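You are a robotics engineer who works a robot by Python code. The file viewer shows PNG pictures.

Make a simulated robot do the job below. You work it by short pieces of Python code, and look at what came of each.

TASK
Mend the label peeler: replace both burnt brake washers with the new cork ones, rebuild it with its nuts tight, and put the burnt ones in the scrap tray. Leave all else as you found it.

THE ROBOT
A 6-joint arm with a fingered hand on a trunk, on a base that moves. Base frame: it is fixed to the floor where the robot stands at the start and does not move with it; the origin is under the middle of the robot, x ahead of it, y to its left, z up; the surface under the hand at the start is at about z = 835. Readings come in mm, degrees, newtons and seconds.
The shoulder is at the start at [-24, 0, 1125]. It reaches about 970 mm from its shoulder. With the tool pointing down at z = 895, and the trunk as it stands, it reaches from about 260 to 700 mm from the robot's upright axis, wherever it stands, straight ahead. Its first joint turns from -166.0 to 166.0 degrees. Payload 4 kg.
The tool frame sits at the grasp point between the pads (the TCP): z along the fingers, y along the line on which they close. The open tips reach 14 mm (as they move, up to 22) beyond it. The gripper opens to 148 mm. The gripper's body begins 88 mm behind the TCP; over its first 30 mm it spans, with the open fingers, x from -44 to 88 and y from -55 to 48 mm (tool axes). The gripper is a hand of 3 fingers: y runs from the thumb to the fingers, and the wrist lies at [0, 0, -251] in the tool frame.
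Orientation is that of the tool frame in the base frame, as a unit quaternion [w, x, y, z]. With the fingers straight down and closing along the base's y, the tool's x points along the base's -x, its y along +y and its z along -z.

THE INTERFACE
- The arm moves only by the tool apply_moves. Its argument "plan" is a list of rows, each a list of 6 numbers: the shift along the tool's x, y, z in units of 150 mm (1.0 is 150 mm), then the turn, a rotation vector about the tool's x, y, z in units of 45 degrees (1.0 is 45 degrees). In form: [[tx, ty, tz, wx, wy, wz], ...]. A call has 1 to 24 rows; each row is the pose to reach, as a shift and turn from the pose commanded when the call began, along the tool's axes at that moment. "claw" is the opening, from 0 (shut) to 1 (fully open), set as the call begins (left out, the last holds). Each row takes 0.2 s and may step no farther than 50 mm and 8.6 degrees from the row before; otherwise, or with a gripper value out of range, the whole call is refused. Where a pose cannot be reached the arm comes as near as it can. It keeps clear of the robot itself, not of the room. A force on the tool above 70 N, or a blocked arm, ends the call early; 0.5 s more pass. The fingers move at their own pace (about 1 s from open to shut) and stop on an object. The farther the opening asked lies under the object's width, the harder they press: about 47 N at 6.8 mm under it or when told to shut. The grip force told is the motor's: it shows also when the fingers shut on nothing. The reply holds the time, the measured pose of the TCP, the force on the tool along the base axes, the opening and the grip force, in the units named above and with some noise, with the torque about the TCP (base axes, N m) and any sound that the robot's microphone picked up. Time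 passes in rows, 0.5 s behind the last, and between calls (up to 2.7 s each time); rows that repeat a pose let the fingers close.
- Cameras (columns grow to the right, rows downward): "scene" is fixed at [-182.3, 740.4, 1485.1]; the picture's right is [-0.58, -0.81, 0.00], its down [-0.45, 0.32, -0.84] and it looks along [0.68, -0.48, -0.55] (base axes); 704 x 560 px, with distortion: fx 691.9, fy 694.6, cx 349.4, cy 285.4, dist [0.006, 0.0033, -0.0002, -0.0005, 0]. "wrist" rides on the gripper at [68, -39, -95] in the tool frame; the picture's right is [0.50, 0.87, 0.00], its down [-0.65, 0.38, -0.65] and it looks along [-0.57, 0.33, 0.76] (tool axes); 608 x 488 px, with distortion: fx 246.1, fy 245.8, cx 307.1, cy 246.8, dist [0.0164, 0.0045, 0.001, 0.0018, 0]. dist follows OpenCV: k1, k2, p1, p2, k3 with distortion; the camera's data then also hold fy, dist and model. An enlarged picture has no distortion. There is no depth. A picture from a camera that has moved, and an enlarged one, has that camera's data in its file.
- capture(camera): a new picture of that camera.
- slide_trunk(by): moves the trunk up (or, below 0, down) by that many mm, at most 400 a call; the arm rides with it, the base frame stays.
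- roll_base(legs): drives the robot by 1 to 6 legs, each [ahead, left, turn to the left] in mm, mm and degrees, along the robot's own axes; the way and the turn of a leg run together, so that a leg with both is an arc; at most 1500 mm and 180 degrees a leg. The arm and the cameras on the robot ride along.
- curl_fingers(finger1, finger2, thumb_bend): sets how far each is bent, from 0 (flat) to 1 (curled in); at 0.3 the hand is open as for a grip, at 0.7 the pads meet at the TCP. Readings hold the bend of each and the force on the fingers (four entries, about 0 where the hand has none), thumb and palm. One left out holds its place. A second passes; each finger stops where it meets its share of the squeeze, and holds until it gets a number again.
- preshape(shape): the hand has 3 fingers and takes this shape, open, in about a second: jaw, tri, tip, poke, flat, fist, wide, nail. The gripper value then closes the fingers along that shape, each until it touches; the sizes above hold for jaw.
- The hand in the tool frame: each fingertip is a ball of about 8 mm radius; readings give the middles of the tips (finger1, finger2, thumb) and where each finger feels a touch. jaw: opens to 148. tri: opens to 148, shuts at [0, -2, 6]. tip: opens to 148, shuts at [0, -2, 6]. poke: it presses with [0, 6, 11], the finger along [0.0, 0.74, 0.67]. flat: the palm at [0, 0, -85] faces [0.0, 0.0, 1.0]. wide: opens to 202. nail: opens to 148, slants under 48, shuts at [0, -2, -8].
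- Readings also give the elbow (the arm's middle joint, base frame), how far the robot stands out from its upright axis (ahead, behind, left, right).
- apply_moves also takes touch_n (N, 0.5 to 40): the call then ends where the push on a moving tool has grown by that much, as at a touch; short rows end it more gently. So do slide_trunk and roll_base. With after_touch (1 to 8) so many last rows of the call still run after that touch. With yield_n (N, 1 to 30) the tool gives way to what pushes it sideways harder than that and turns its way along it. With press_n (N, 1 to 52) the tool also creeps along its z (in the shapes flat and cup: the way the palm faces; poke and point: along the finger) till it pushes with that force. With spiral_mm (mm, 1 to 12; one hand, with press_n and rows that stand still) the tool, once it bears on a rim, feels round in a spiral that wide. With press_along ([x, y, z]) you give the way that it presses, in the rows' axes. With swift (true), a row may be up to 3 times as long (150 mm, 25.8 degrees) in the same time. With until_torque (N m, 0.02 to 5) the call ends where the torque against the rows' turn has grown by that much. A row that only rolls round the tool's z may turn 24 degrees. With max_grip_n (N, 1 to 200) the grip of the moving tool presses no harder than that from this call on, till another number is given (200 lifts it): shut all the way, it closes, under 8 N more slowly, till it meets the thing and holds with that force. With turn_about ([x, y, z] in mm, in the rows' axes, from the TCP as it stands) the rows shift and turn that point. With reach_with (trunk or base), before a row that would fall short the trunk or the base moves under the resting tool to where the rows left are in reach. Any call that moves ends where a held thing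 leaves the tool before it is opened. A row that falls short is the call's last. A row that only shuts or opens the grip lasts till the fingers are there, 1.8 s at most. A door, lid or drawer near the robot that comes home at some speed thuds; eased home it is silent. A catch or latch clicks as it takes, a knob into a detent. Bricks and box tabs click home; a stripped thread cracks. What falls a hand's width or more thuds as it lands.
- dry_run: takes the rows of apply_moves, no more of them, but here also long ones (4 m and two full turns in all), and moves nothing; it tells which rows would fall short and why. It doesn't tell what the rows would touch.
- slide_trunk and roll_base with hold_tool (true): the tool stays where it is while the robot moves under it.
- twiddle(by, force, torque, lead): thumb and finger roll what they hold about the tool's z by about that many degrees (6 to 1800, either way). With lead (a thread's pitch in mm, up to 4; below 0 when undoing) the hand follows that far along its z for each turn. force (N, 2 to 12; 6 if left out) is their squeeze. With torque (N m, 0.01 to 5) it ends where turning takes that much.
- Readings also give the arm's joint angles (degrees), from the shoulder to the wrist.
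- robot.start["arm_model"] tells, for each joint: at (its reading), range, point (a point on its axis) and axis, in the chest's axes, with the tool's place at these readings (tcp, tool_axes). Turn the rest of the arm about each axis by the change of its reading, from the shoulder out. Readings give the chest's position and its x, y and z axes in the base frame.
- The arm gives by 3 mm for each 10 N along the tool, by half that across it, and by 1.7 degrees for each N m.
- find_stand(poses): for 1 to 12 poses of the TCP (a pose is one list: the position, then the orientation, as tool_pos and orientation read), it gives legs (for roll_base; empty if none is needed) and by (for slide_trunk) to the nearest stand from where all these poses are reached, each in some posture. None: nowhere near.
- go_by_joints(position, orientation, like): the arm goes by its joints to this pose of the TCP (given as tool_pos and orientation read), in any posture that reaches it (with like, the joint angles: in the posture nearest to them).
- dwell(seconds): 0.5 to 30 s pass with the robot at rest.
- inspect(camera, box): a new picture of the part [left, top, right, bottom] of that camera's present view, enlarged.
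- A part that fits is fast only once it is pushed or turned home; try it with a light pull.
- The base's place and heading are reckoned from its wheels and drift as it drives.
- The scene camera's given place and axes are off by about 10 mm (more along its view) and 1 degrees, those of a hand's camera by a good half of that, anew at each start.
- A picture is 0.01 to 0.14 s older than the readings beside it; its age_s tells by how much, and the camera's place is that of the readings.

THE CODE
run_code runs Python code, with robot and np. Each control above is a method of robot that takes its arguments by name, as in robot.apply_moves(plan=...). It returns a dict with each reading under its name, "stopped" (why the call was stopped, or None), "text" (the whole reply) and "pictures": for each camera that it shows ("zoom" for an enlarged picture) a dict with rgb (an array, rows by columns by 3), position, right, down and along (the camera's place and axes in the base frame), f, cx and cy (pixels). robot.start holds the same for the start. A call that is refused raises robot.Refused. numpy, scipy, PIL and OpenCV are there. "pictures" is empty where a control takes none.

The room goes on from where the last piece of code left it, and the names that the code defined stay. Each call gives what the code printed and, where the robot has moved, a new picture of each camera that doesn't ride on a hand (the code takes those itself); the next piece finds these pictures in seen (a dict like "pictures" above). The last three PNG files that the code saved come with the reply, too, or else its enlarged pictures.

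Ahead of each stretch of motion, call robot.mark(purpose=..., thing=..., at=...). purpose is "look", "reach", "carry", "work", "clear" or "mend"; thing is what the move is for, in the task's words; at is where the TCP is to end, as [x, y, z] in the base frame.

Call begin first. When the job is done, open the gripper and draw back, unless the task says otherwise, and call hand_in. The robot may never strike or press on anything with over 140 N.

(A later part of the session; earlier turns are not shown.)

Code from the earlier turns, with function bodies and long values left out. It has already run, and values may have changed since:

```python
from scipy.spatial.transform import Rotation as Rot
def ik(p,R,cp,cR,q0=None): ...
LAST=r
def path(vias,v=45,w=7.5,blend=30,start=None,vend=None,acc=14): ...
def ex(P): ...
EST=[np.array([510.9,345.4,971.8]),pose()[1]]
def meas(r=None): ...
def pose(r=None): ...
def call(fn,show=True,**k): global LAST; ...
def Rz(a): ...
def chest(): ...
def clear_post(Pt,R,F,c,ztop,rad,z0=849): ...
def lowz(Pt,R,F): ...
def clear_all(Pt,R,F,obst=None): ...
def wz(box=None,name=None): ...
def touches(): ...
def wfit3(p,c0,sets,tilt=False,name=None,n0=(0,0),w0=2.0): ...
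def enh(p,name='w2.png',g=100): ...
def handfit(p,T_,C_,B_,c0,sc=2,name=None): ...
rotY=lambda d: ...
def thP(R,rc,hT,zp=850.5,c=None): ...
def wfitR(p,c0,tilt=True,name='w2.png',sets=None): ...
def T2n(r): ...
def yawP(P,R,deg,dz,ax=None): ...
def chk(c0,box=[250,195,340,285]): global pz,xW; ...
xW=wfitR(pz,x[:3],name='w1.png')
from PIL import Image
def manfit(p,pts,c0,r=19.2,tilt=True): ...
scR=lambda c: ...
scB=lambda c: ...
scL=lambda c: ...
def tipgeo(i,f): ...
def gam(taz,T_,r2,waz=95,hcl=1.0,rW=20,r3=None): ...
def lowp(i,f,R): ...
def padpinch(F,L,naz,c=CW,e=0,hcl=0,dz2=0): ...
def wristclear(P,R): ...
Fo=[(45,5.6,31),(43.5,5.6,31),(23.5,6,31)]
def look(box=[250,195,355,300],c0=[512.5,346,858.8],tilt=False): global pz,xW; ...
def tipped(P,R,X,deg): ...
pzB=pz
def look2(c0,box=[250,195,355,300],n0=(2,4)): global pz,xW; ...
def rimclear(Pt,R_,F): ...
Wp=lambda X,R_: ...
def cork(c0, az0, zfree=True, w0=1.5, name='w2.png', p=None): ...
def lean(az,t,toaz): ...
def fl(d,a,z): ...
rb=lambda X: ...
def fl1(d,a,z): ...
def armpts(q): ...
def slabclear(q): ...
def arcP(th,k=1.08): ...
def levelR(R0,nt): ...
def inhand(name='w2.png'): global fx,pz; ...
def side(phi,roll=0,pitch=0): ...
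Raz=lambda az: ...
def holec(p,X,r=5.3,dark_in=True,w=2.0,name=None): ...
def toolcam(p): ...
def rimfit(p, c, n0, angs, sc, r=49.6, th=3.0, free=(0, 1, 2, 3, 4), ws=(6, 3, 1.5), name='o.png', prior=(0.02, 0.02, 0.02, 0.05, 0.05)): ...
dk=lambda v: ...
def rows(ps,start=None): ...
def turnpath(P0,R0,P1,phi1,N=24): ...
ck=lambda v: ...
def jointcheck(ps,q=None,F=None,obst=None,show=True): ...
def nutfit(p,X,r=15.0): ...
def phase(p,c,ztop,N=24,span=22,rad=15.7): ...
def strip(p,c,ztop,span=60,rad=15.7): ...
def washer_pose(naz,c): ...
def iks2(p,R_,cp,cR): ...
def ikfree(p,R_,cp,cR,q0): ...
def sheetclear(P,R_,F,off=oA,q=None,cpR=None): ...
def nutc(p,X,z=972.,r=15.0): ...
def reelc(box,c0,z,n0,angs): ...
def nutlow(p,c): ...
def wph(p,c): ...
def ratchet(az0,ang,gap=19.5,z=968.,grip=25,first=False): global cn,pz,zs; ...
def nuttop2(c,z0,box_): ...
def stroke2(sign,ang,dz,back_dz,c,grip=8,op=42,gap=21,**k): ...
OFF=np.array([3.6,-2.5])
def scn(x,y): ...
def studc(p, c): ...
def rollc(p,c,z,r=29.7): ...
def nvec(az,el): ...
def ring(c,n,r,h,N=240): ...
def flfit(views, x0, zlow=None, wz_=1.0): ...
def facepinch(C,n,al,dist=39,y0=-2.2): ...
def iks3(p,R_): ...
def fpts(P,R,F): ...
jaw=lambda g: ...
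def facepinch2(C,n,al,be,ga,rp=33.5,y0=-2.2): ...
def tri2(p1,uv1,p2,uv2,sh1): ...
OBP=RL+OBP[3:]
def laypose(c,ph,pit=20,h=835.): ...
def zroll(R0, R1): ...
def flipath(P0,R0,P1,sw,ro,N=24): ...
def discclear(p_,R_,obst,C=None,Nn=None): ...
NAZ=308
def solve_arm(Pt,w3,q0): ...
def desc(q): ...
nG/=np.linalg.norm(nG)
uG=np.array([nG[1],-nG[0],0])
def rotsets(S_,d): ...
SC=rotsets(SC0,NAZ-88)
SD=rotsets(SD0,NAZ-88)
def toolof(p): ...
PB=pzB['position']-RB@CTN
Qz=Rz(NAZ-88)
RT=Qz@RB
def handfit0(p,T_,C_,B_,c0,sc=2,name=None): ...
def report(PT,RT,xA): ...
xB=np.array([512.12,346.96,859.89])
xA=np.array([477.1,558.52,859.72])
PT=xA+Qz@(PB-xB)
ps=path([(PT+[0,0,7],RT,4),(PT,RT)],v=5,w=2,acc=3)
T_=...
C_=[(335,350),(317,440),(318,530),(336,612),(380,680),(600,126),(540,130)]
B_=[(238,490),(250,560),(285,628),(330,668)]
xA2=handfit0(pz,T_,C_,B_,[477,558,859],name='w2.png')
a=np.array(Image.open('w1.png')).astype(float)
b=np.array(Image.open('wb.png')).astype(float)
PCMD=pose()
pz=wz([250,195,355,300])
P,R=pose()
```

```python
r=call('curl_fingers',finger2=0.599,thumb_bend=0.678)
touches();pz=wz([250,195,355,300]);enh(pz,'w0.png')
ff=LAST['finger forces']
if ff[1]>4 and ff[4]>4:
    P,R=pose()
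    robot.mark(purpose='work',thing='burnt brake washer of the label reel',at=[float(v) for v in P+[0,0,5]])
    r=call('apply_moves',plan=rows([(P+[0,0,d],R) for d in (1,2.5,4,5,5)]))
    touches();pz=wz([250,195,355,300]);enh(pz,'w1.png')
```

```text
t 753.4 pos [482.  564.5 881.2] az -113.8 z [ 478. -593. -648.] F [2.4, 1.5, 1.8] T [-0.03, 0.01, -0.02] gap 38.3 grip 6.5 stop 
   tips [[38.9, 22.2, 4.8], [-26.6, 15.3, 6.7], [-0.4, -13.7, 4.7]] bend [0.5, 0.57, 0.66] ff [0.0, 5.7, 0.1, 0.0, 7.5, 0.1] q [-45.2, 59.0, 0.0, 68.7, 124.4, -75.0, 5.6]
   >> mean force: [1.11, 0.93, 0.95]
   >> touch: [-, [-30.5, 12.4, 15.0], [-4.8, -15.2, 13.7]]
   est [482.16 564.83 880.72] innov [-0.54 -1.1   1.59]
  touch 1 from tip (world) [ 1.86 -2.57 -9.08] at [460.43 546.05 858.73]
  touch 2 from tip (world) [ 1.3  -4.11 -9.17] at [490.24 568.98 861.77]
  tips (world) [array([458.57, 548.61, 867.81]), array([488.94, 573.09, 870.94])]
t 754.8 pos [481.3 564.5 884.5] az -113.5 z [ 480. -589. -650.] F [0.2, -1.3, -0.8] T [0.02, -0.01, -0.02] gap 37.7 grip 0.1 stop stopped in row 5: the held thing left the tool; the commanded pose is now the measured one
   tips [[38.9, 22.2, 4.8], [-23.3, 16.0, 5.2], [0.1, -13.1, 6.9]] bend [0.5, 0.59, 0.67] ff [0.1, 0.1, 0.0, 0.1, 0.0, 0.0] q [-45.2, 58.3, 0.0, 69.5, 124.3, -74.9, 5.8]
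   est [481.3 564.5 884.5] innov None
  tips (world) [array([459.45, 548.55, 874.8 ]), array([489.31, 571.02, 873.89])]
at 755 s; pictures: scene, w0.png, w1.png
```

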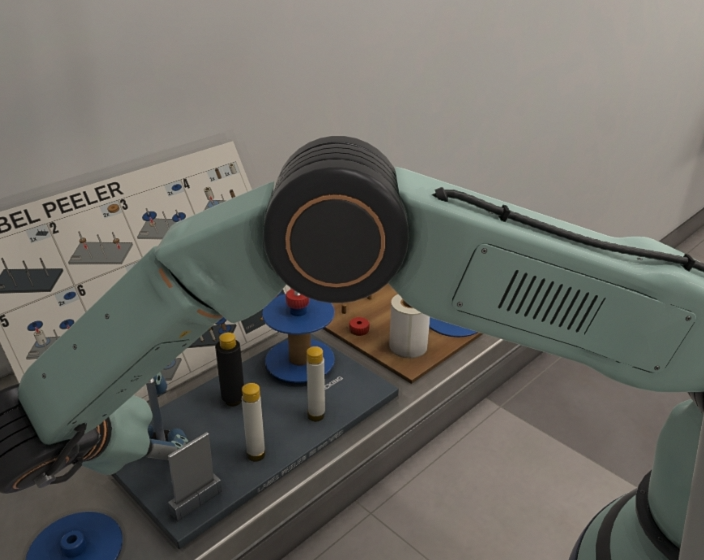

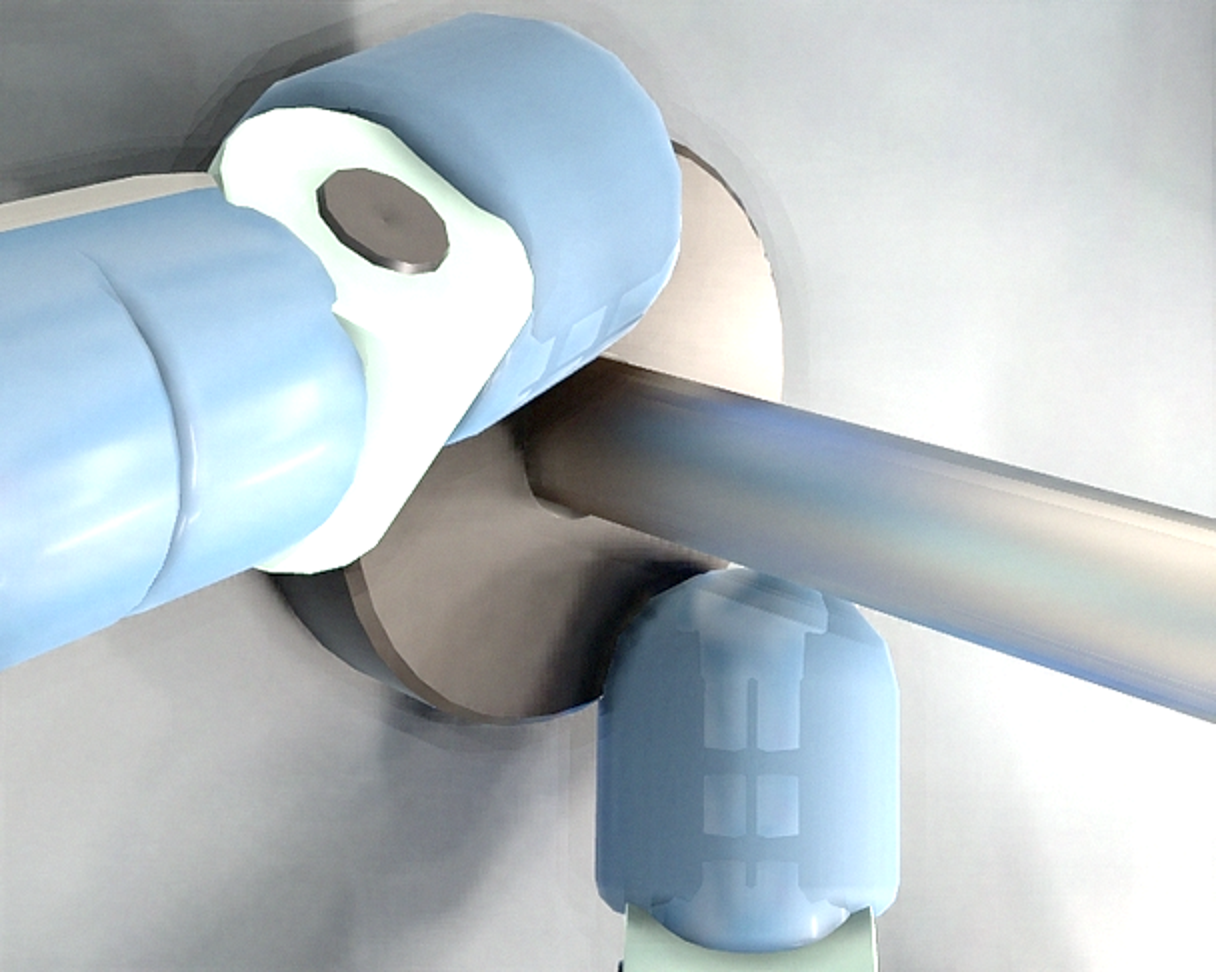

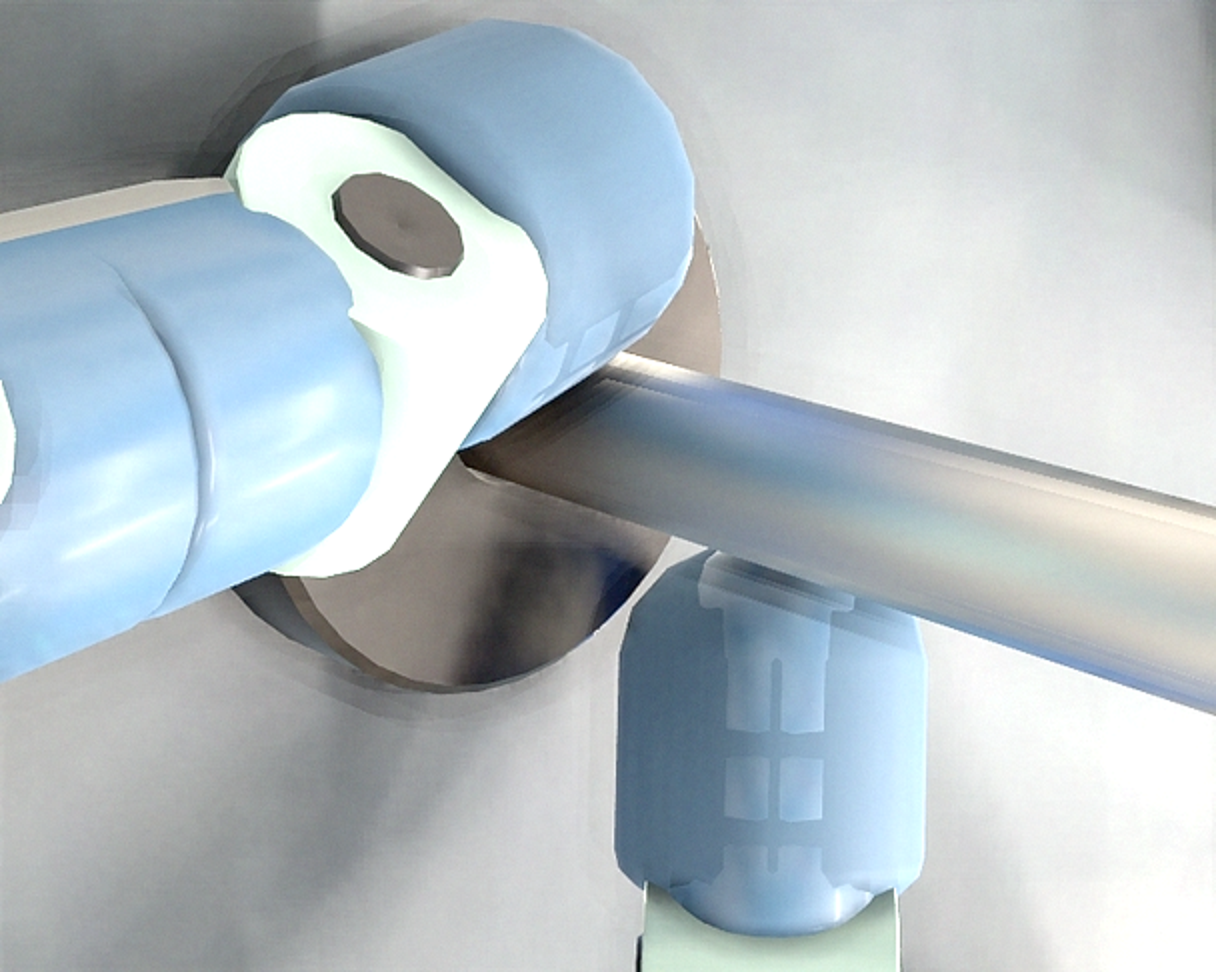

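```python
robot.mark(purpose='mend',thing='burnt brake washer of the label reel',at=[float(v) for v in PCMD[0]-[0,0,2]])
r=call('curl_fingers',finger2=0.52,thumb_bend=0.625)
P,R=pose();Pn=PCMD[0]-[0,0,2.2]
r=call('apply_moves',plan=rows([(P+(Pn-P)*u_,RT) for u_ in (.25,.6,.88,1,1)]),touch_n=2.5)
touches();pz=wz([250,195,355,300]);enh(pz,'w1.png')
def fitA(c0=None,tilt=False,name='w2.png',S_=None):
    o=[]
    c0=np.array(xA2 if c0 is None else c0)
    for d in [(0,0,0),(.7,0,0),(-.7,0,0),(0,.7,0),(0,-.7,0),(0,0,.7),(0,0,-.7)]:
        try:
            x=wfit3(pz,c0+d,S_ or SC,tilt=tilt,w0=.7)
            if np.linalg.norm(x[0][:3]-c0)<2.2: o.append(x)
        except Exception as e: pass
    x=min(o,key=lambda v:v[1]);x=wfit3(pz,x[0][:3],S_ or SC,tilt=tilt,n0=x[0][3:],w0=.4,name=name);print(x);return x[0]
xA3=fitA();P,R=pose();print(Qz.T@(P-xA3[:3]),PB-xB)
```

```text
t 755.9 pos [481.4 564.6 884.5] az -113.7 z [ 480. -592. -648.] F [0.7, -0.4, 0.2] T [0.05, 0.02, -0.01] gap 44.8 grip 0.1 stop 
   tips [[38.9, 22.2, 4.8], [-34.3, 20.2, 6.3], [-0.4, -23.3, 5.7]] bend [0.5, 0.53, 0.62] ff [0.0, 0.0, 0.0, 0.0, 0.1, 0.0] q [-45.2, 58.3, 0.0, 69.5, 124.3, -74.9, 5.8]
   >> mean force: [-0.12, 0.01, 0.29]
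   est [481.34 564.54 884.5 ] innov [0.1 0.1 0. ]
t 757.0 pos [483.2 564.7 876.2] az -113.8 z [ 478. -593. -648.] F [-0.3, -0.1, 0.2] T [0.01, 0.01, -0.01] gap 44.8 grip 0.0 stop 
   tips [[38.9, 22.2, 4.8], [-34.3, 20.2, 6.3], [-0.4, -23.3, 5.7]] bend [0.5, 0.52, 0.62] ff [0.0, 0.1, 0.0, 0.0, 0.0, 0.0] q [-45.1, 59.4, 0.0, 68.5, 124.3, -74.8, 5.8]
   est [483.07 564.97 876.58] innov [ 0.44 -0.9  -1.28]
  tips (world) [array([451.39, 545.04, 861.62]), array([493.74, 580.38, 861.61])]
(array([477.43, 559.62, 859.91,   0.  ,   0.  ]), np.float64(0.064), 53)
[-7.76 -0.48 16.68] [-9.12 -1.59 20.35]
at 757 s; pictures: scene, w1.png, w2.png
```

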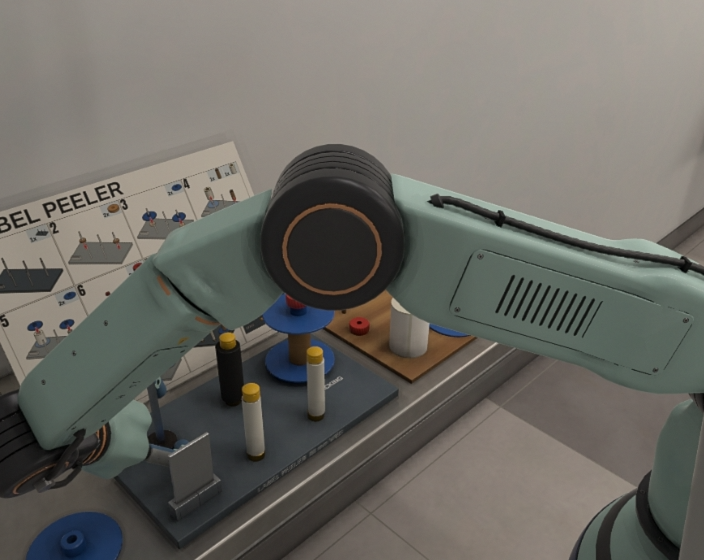

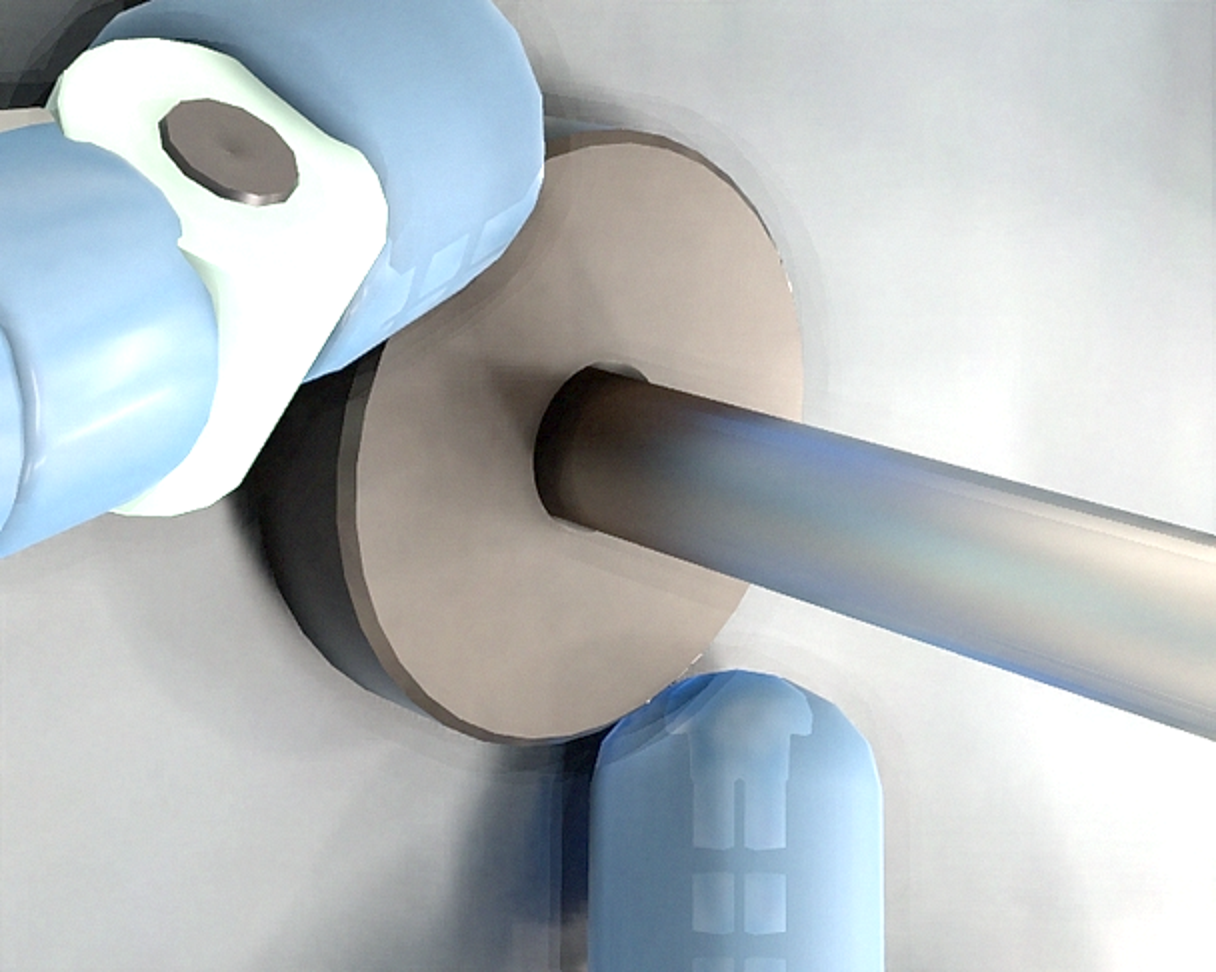

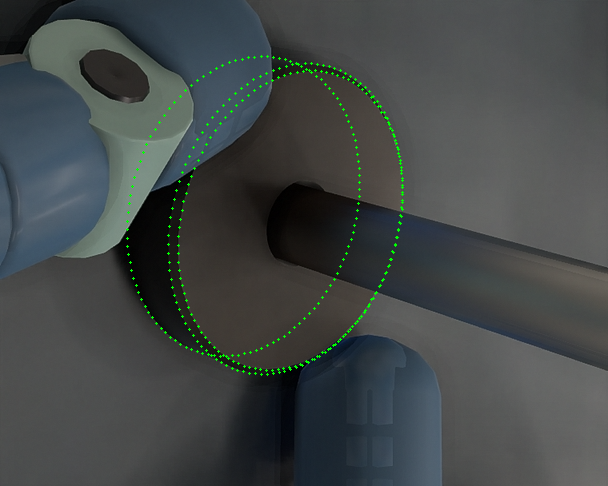

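```python
Pc=pose()[0].copy()
r=call('curl_fingers',finger2=0.585,thumb_bend=0.666);touches()
EST[0],EST[1]=Pc.copy(),RT.copy()
Pn=Pc+[0,0,1.5]-nG*1.0-uG*.6
r=call('apply_moves',plan=rows([(Pc+(Pn-Pc)*u_,RT) for u_ in (.4,.8,1,1,1)]));touches()
pz=wz([250,195,355,300]);enh(pz,'w1.png');xA4=fitA(xA3[:3],tilt=False);P,R=pose();print(Qz.T@(P-xA4[:3]),PB-xB)
```

```text
t 758.3 pos [482.8 565.1 877.2] az -113.7 z [ 479. -591. -649.] F [0.6, 0.6, 2.0] T [0.03, 0.0, 0.04] gap 38.1 grip 2.5 stop 
   tips [[38.9, 22.2, 4.8], [-29.0, 17.7, 6.7], [0.5, -14.0, 6.3]] bend [0.5, 0.55, 0.67] ff [0.1, 1.9, 0.0, 0.1, 3.3, 0.0] q [-45.1, 59.3, 0.0, 68.5, 124.3, -74.8, 5.7]
   >> mean force: [0.23, 0.68, 0.78]
   >> touch: [-, [-28.5, 13.0, 10.2], [-4.9, -14.8, 12.8]]
   est [482.96 565.02 876.83] innov [-0.27  0.13  0.62]
  touch 1 from tip (world) [ 3.74  1.72 -4.2 ] at [460.36 548.58 859.38]
  touch 2 from tip (world) [-0.94 -3.18 -7.81] at [490.41 569.4  858.6 ]
  tips (world) [array([456.62, 546.87, 863.58]), array([491.34, 572.58, 866.41])]
t 759.7 pos [483.6 565.9 878. ] az -113.7 z [ 480. -592. -648.] F [0.1, 0.0, 0.2] T [-0.02, 0.04, -0.02] gap 39.8 grip 1.1 stop 
   tips [[38.9, 22.2, 4.8], [-28.0, 17.3, 7.2], [0.1, -16.4, 6.1]] bend [0.5, 0.57, 0.65] ff [0.0, 1.1, 0.1, 0.1, 0.8, 0.0] q [-45.1, 59.3, 0.0, 68.5, 124.4, -74.9, 5.7]
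   >> mean force: [-0.61, -0.41, 0.92]
   >> touch: [-, [-28.3, 11.2, 9.9], [-5.8, -16.7, 10.6]]
   est [483.19 566.04 878.05] innov [ 0.68 -0.23 -0.08]
  touch 1 from tip (world) [ 3.22  3.33 -4.81] at [461.28 551.22 860.03]
  touch 2 from tip (world) [-2.46 -2.4  -6.58] at [489.55 573.26 859.82]
  tips (world) [array([458.06, 547.89, 864.85]), array([492.01, 575.66, 866.4 ])]
(array([477.92, 559.64, 859.79,   0.  ,   0.  ]), np.float64(0.072), 53)
[-8.15 -1.51 18.26] [-9.12 -1.59 20.35]
at 760 s; pictures: scene, w1.png, w2.png
```

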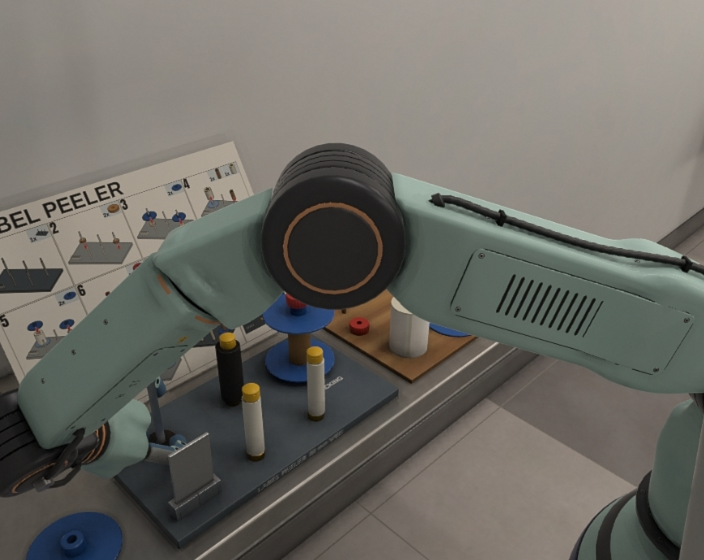

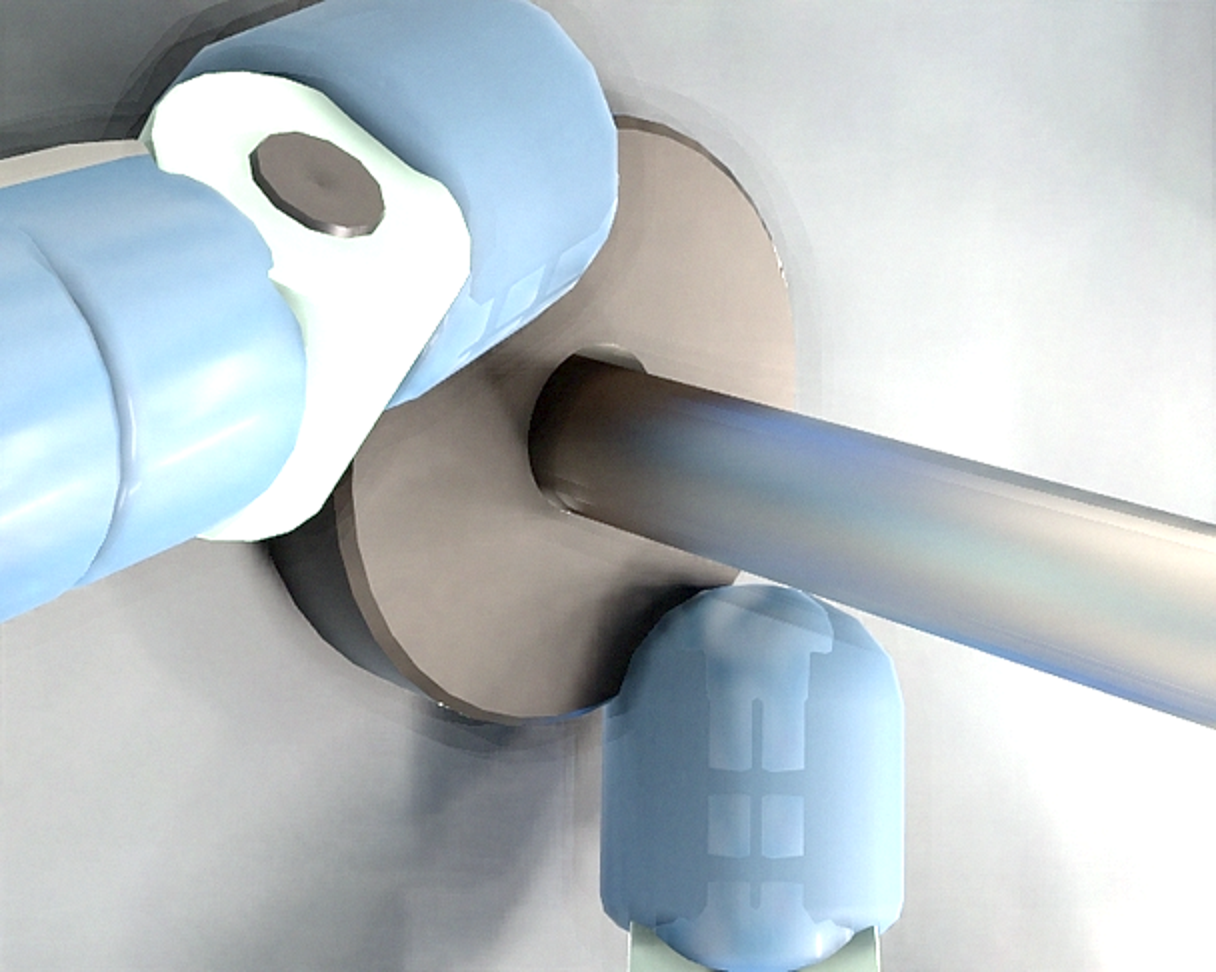

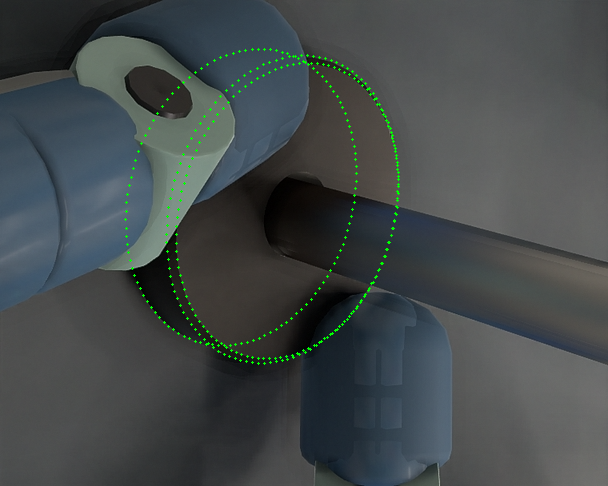

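```python
P,R=pose();R=RT.copy();EST[1]=R
X=P+R@np.array([-5.3,-16.4,15.0])
Pn,Rn=tipped(P,R,X,-1.6);Pn=Pn+[0,0,.6]-uG*.5
print([Pn+Rn@np.array(t)-(P+R@np.array(t)) for t in LAST['fingertips'][1:]])
r=call('apply_moves',plan=rows([(Pn,Rn),(Pn,Rn)]));touches()
Pc,Rc=pose()
r=call('curl_fingers',finger2=0.597,thumb_bend=0.673);touches()
pz=wz([250,195,355,300]);enh(pz,'w1.png');xA4=fitA(xA4[:3],tilt=False);P,R=pose();print(Qz.T@(P-xA4[:3]),PB-xB)
```

```text
[array([0.57, 0.45, 1.73]), array([0.59, 0.46, 0.5 ])]
t 760.6 pos [483.4 566.5 878.4] az -113.2 z [ 464. -601. -651.] F [-0.3, -1.1, 0.2] T [-0.02, 0.01, 0.02] gap 41.0 grip 0.2 stop 
   tips [[38.9, 22.2, 4.8], [-28.7, 16.1, 5.6], [0.2, -18.2, 5.3]] bend [0.5, 0.57, 0.65] ff [0.0, 0.5, 0.0, 0.0, 0.0, 0.0] q [-45.0, 59.9, 0.0, 66.8, 125.3, -76.1, 3.3]
   >> touch: [-, [-29.0, 10.5, 13.8], -]
   est [483.78 566.62 878.71] innov [-0.64 -0.2  -0.51]
  touch 1 from tip (world) [ 5.49 -0.46 -8.26] at [462.95 549.73 858.16]
  tips (world) [array([457.46, 550.18, 866.42]), array([492.66, 577.98, 866.39])]
t 761.8 pos [482.4 566.2 878.9] az -113.2 z [ 464. -601. -651.] F [0.2, 1.1, 2.8] T [-0.04, 0.02, 0.0] gap 37.5 grip 6.7 stop 
   tips [[38.9, 22.2, 4.8], [-28.7, 16.8, 8.3], [-0.4, -13.4, 6.1]] bend [0.5, 0.56, 0.67] ff [0.0, 6.0, 0.1, 0.0, 6.8, 0.0] q [-45.1, 59.9, 0.0, 66.7, 125.4, -76.2, 3.2]
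   >> mean force: [-0.72, -0.3, 0.25]
   >> touch: [-, [-29.6, 13.3, 16.0], [-5.3, -13.8, 15.2]]
   est [482.82 566.33 878.84] innov [-1.38 -0.42  0.19]
  touch 1 from tip (world) [ 4.04 -1.84 -7.25] at [461.53 545.88 857.92]
  touch 2 from tip (world) [ 0.37 -5.18 -8.94] at [490.28 568.18 859.08]
  tips (world) [array([457.49, 547.72, 865.17]), array([489.92, 573.37, 868.03])]
(array([476.78, 558.78, 859.84,   0.  ,   0.  ]), np.float64(0.089), 53)
[-9.48 -1.9  19.01] [-9.12 -1.59 20.35]
at 762 s; pictures: scene, w1.png, w2.png
```

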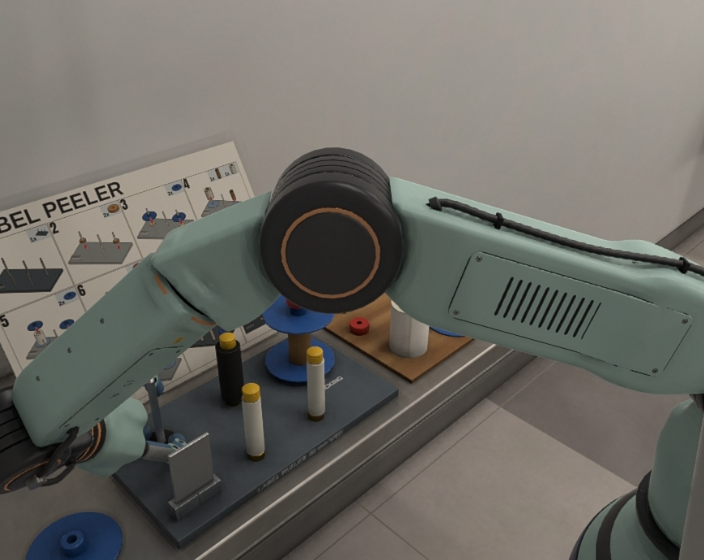

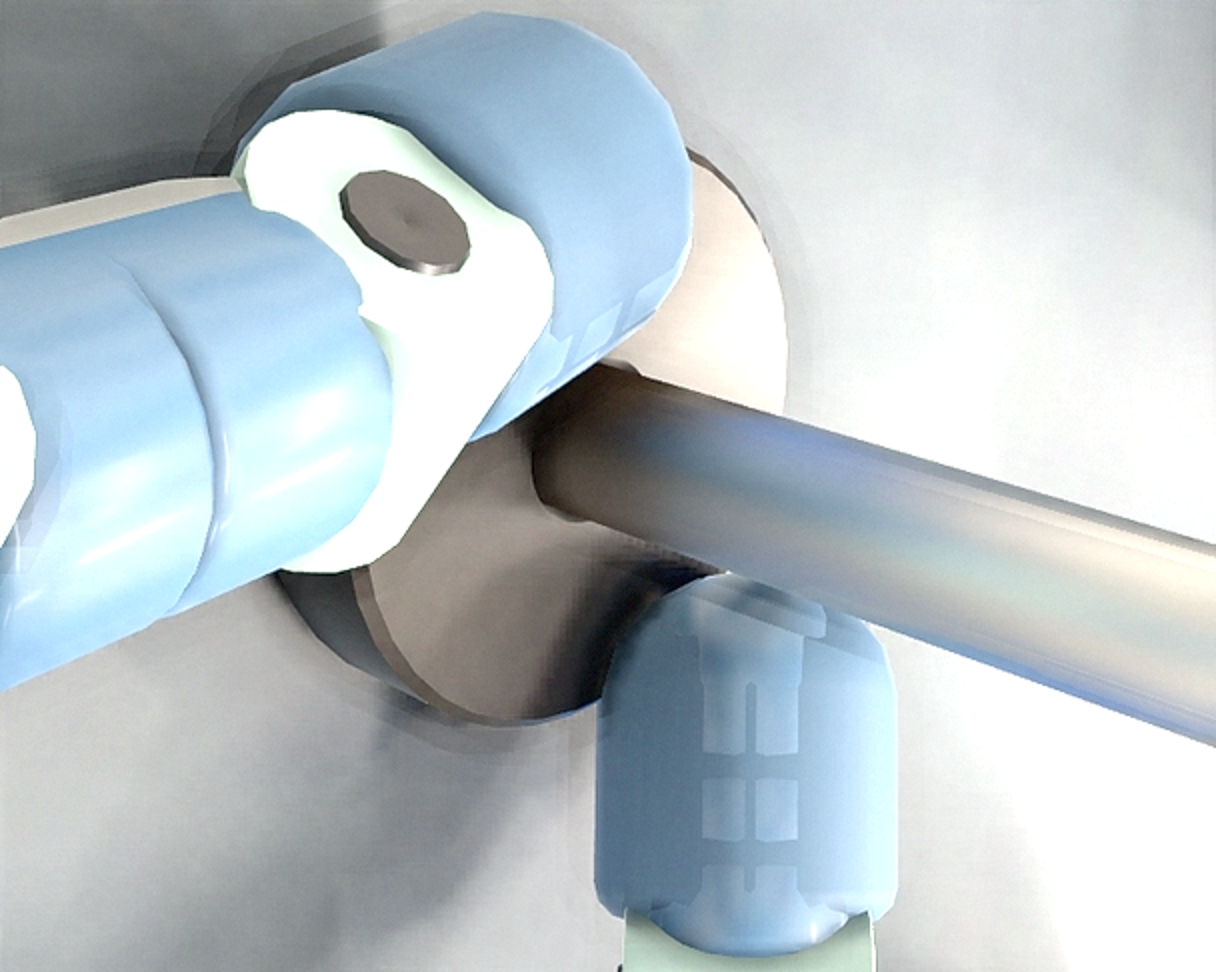

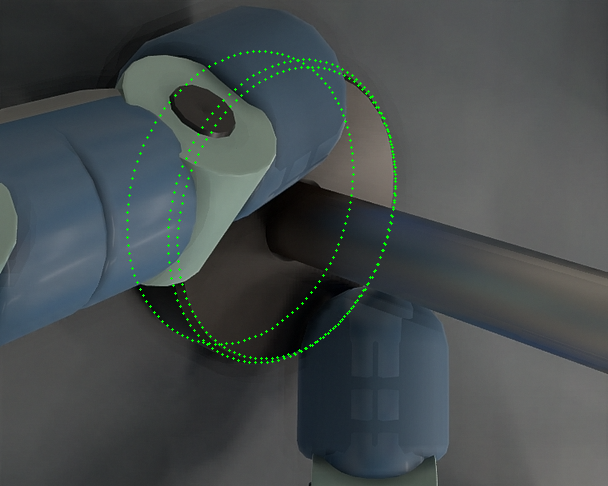

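```python
P,R=pose()
X=P+R@np.array([-5.3,-13.8,15.2])
robot.mark(purpose='work',thing='burnt brake washer of the label reel',at=[float(v) for v in P+[0,0,3]])
ps=[]
for u_ in (.2,.5,.8,1,1,1):
    p_,R_=tipped(P,R,X,-4.5*u_);ps.append((p_+u_*np.array([0,0,.5]),R_))
r=call('apply_moves',plan=rows(ps));touches()
pz=wz([250,195,355,300]);enh(pz,'w1.png');print(wz.__name__)
```

```text
t 763.1 pos [485.7 567.3 880.3] az -111.8 z [ 428. -633. -645.] F [1.5, -0.1, 0.5] T [-0.02, -0.09, 0.04] gap 37.2 grip 6.2 stop 
   tips [[38.9, 22.2, 4.8], [-30.4, 15.0, 8.0], [0.5, -12.0, 5.0]] bend [0.5, 0.56, 0.67] ff [0.0, 5.5, 0.0, 0.1, 6.3, 0.0] q [-44.8, 62.1, 0.0, 61.7, 127.4, -80.0, -3.0]
   >> mean force: [1.51, 0.03, 0.11]
   >> touch: [-, [-32.1, 11.4, 16.0], [-4.9, -13.2, 13.9]]
   est [485.2  567.3  880.16] innov [ 1.65 -0.    0.47]
  touch 1 from tip (world) [ 3.08 -2.34 -8.06] at [461.22 547.22 859.24]
  touch 2 from tip (world) [-0.42 -4.89 -9.26] at [491.05 568.54 861.3 ]
  tips (world) [array([458.14, 549.55, 867.3 ]), array([491.48, 573.44, 870.56])]
wz
at 763 s; pictures: scene, w1.png
```

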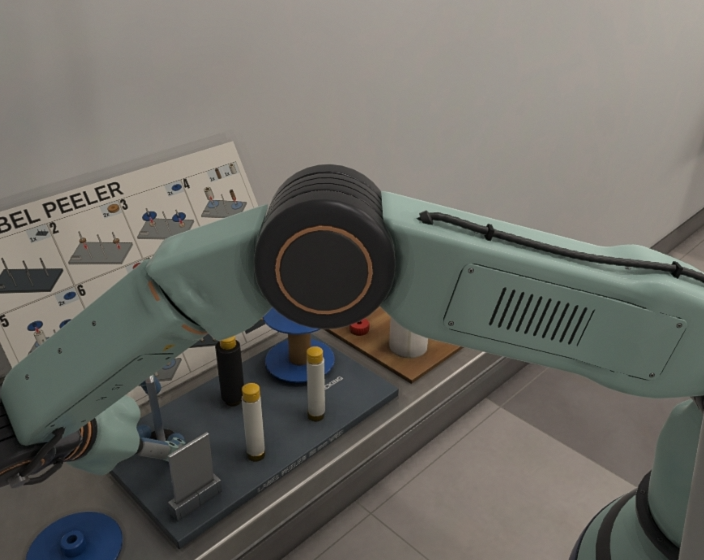

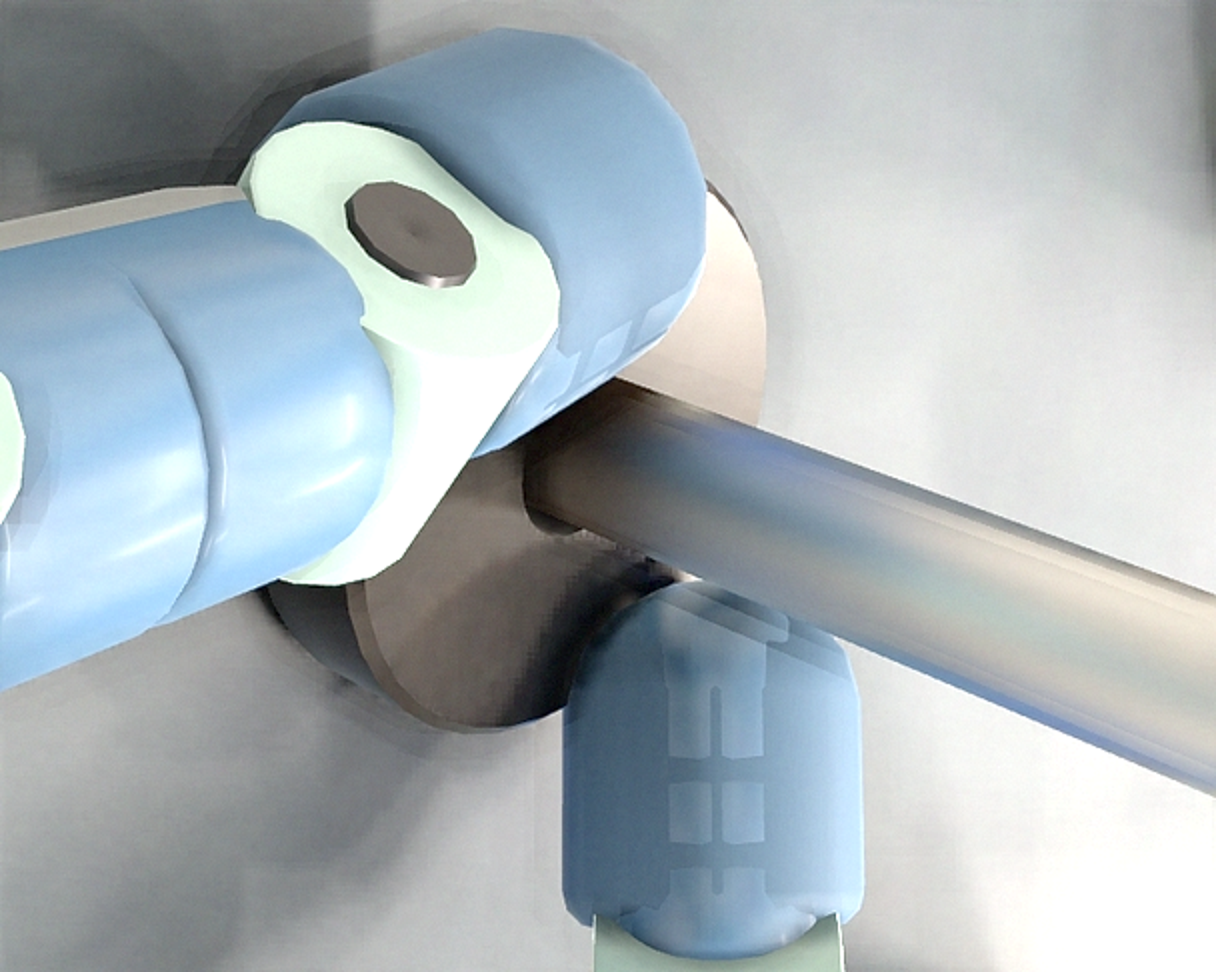

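```python
T_=[(362,585),(372,640),(398,690),(440,720),(480,727),(530,720),(558,709),(758,420),(765,350),(760,285),(742,232),(715,197)]
C_=[(346,590),(356,645),(385,695)];B_=[(270,592),(285,625),(315,660),(350,685)]
x=handfit(pz,T_,C_,B_,[477,559,861],name='w2.png')
x2=wfit3(pz,x[:3],SD,tilt=True,n0=x[3:],w0=.5,name='w0.png');print(x2)
for y in (x,x2[0]): print('tilt about nG',np.array([y[3],y[4],0])@nG,'about uG',np.array([y[3],y[4],0])@uG)
print('B hold tilt', np.array([3.76,.77,0])@[.03,1,0], np.array([3.76,.77,0])@[1,-.03,0])
```

```text
[475.75 558.39 861.12   2.82  -3.95] 0.126
(array([476.22, 558.88, 861.74,   2.81,  -3.68]), np.float64(0.044), 54)
tilt about nG 4.843425125471526 about uG 0.23622638435641985
tilt about nG 4.624911741031831 about uG 0.07247430791319553
B hold tilt 0.8828 3.7369
at 763 s; pictures: w2.png, w0.png
```

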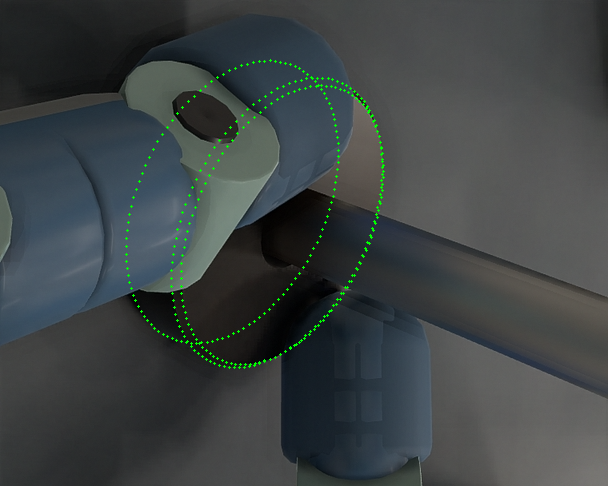

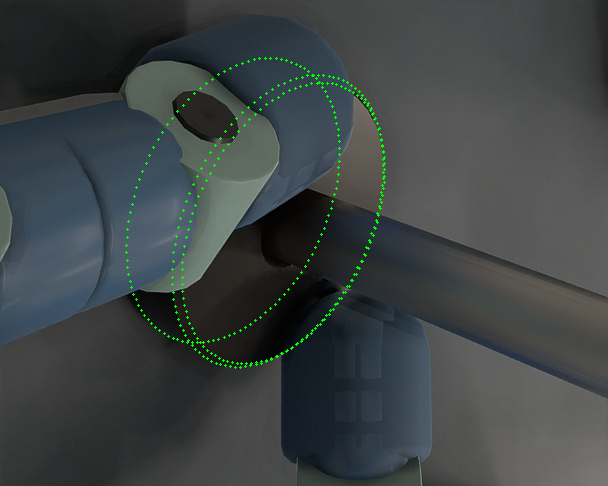

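```python
P,R=pose()
X=x2[0][:3]-[0,0,4.5]
robot.mark(purpose='work',thing='burnt brake washer of the label reel',at=[float(v) for v in P+[0,0,6]])
ps=[]
for u_,d in ((.25,.3),(.6,1),(.9,2),(1,3.5),(1,5),(1,6),(1,6),(1,6)):
    p_,R_=tipped(P,R,X,-5.5*u_);ps.append((p_+np.array([.6*u_,0,d]),R_))
r=call('apply_moves',plan=rows(ps));touches()
def lookA(c0,n0=(0,0)):
    look2(c0,n0=n0);print('tilt nG %.1f uG %.1f'%(np.array([xW[3],xW[4],0])@nG,np.array([xW[3],xW[4],0])@uG))
lookA([476.8,558.9,867.3])
```

```text
t 764.8 pos [487.1 568.8 883.9] az -109.7 z [ 378. -669. -640.] F [0.5, -0.8, -0.4] T [-0.02, -0.01, 0.01] gap 36.9 grip 5.3 stop 
   tips [[38.9, 22.2, 4.8], [-30.4, 15.0, 8.0], [0.5, -12.0, 5.0]] bend [0.5, 0.56, 0.67] ff [0.0, 5.8, 0.0, 0.0, 5.7, 0.0] q [-44.3, 64.7, 0.0, 55.2, 129.7, -84.9, -10.7]
   >> mean force: [0.57, 0.04, -0.21]
   >> touch: [-, [-33.0, 10.4, 16.1], [-4.6, -12.8, 13.5]]
   est [487.33 568.7  884.49] innov [-0.38  0.17 -0.98]
  touch 1 from tip (world) [ 1.98 -2.19 -9.21] at [461.38 548.1  865.54]
  touch 2 from tip (world) [-1.1  -5.43 -8.26] at [491.75 568.82 865.84]
  tips (world) [array([459.41, 550.3 , 874.75]), array([492.85, 574.25, 874.1 ])]
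(array([476.89, 559.52, 867.06,  -0.18,  -0.42]), np.float64(0.095), 54)
tips h [7.8, 7.0] touch h [-1.4, -1.3]
tilt nG 0.2 uG 0.4
at 765 s; pictures: scene, w1.png, w2.png
```

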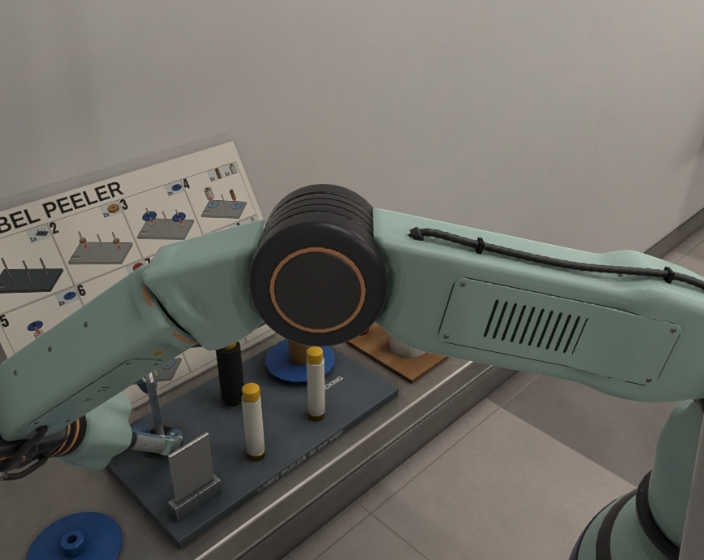

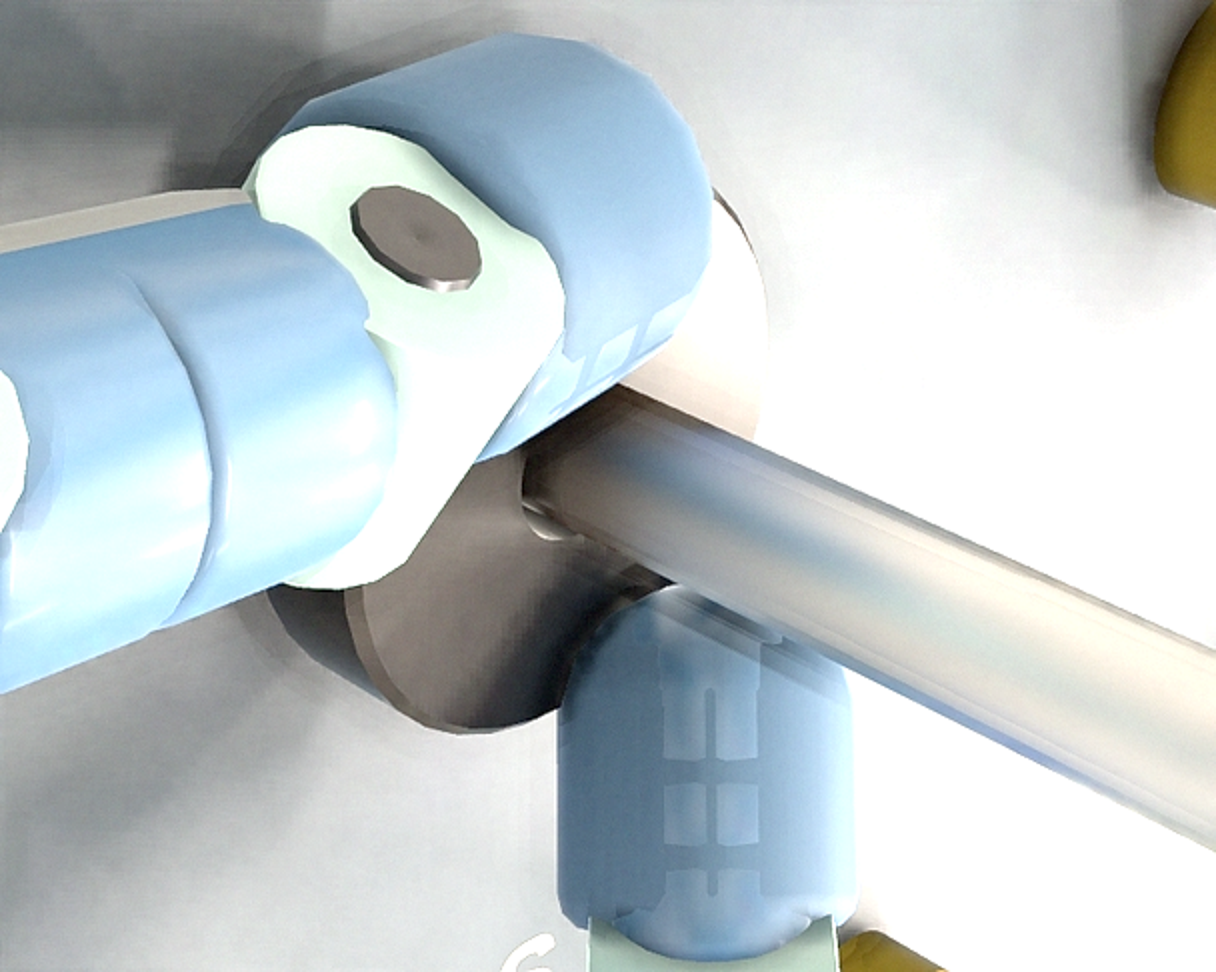

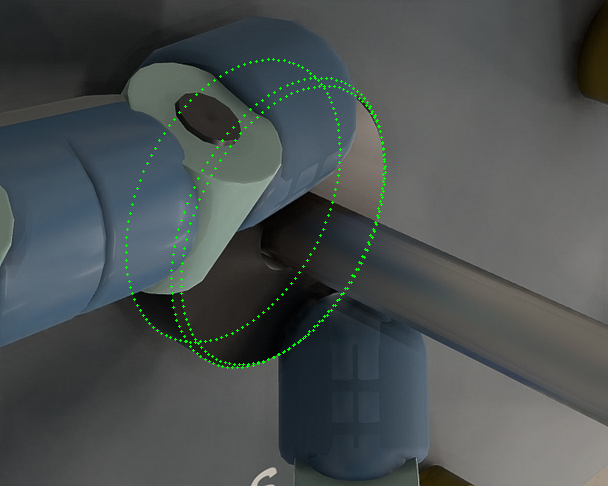

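```python
P,R=pose();WT=R.T@(xW[:3]-[0,0,4.5]-P);print(WT)
Fh=[(45,5.6,31),(33.8,7.8,34),(12.1,4.8,32)]
qn=np.array(LAST['joint angles'])
Pl=P+[0,0,134];ql,e=ik(Pl,R,*chest(),qn);print('lift',ql.round(),e)
print([j['range'] for j in robot.start['arm_model']['joints']] if 'joints' in robot.start['arm_model'] else robot.start['arm_model'])
Wp=lambda X,R_:np.array(X,float)-R_@WT
XT=np.array([728+3.6,8-2.5,853.])
def rimc(Pt,R_,F): return rimclear(Pt-np.r_[OFF[:2],0],R_,F)
Fop=[(45,5.6,31),(41,6,31),(21,6,31)]
for hd in (0,15,30,45):
  for ul in (10,15,25):
    Rt=Rz(hd-NAZ)@Rot.from_rotvec(-uG*np.radians(ul)).as_matrix()@R
    Pt=Wp(XT,Rt);q,e=ik(Pt,Rt,*chest(),[-20,30,0,90,60,30,60])
    print(hd,ul,'lean %.0f'%np.degrees(np.arccos(-Rt[2,2])),Pt.round(),q.round(),round(e,1),rimc(Pt,Rt,Fh),rimc(Pt,Rt,Fop),min(lowz(Pt,Rt,Fop).values()))
```

```text
[-19.88  -4.01  16.22]
lift [-45.  53.   0.  56. 130. -93. -19.] 3.18395823808833e-13
{'at': [-18.75, 15.02, 0.0, 80.62, -2.51, 77.13, -70.84], 'range': [[-164.0, 164.0], [-84.0, 118.0], [0.0, 0.0], [2.0, 147.0], [-164.0, 164.0], [-115.0, 115.0], [-172.0, 172.0]], 'point': [[30.0, 0.0, -167.5], [30.0, 0.0, 0.0], [57.6, 9.4, 108.5], [156.6, 43.0, 351.8], [264.4, 79.6, 378.7], [485.8, 154.8, 355.6], [495.1, 154.8, 286.3]], 'axis': [[0.0, 0.0, -1.0], [-0.3215, 0.9469, 0.0], [0.0, 0.0, 0.0], [-0.3215, 0.9469, 0.0], [0.9423, 0.32, -0.0983], [-0.3253, 0.9446, -0.0436], [0.1329, 0.0001, -0.9911]], 'slides': [False, False, False, False, False, False, False], 'tcp': [519.1, 154.8, 107.2], 'tool_axes': [[-0.9911, 0.0, -0.1329], [0.0, 1.0, 0.0001], [0.1329, 0.0001, -0.9911]]}
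0 10 lean 40 [735.  19. 875.] [ 23.  51.   0.  77.  52.   6. -19.] 0.0 12.5 8.9 850.4
0 15 lean 36 [736.  19. 874.] [22. 53.  0. 72. 17. 14. 16.] 0.0 15.2 10.6 850.7
0 25 lean 26 [740.  19. 873.] [22. 57.  0. 58.  3. 32. 29.] 0.0 11.5 10.3 851.2
15 10 lean 40 [731.  20. 875.] [ 27.  52.   0.  75.  69.  19. -50.] 0.0 3.9 1.0 850.4
15 15 lean 36 [733.  20. 874.] [ 26.  53.   0.  71.  45.  21. -26.] 0.0 8.3 5.4 850.7
15 25 lean 26 [736.  21. 873.] [24. 57.  0. 58. 17. 34.  1.] 0.0 13.4 9.7 851.2
30 10 lean 40 [727.  19. 875.] [ 30.  55.   0.  69.  64.  32. -58.] 0.0 2.7 -1.1 850.4
30 15 lean 36 [729.  20. 874.] [ 29.  56.   0.  65.  50.  33. -44.] 0.0 6.4 2.5 850.7
30 25 lean 26 [732.  22. 873.] [ 26.  59.   0.  55.  27.  40. -22.] 0.0 13.5 9.5 851.2
45 10 lean 40 [724.  17. 875.] [ 33.  61.   0.  58.  57.  47. -62.] 0.0 1.9 -3.0 850.4
45 15 lean 36 [725.  19. 874.] [ 31.  61.   0.  55.  48.  46. -54.] 0.0 5.1 0.1 850.7
45 25 lean 26 [728.  21. 873.] [ 28.  62.   0.  48.  31.  49. -39.] 0.0 11.3 6.3 851.2
at 765 s; pictures: none, as the robot has not moved
```

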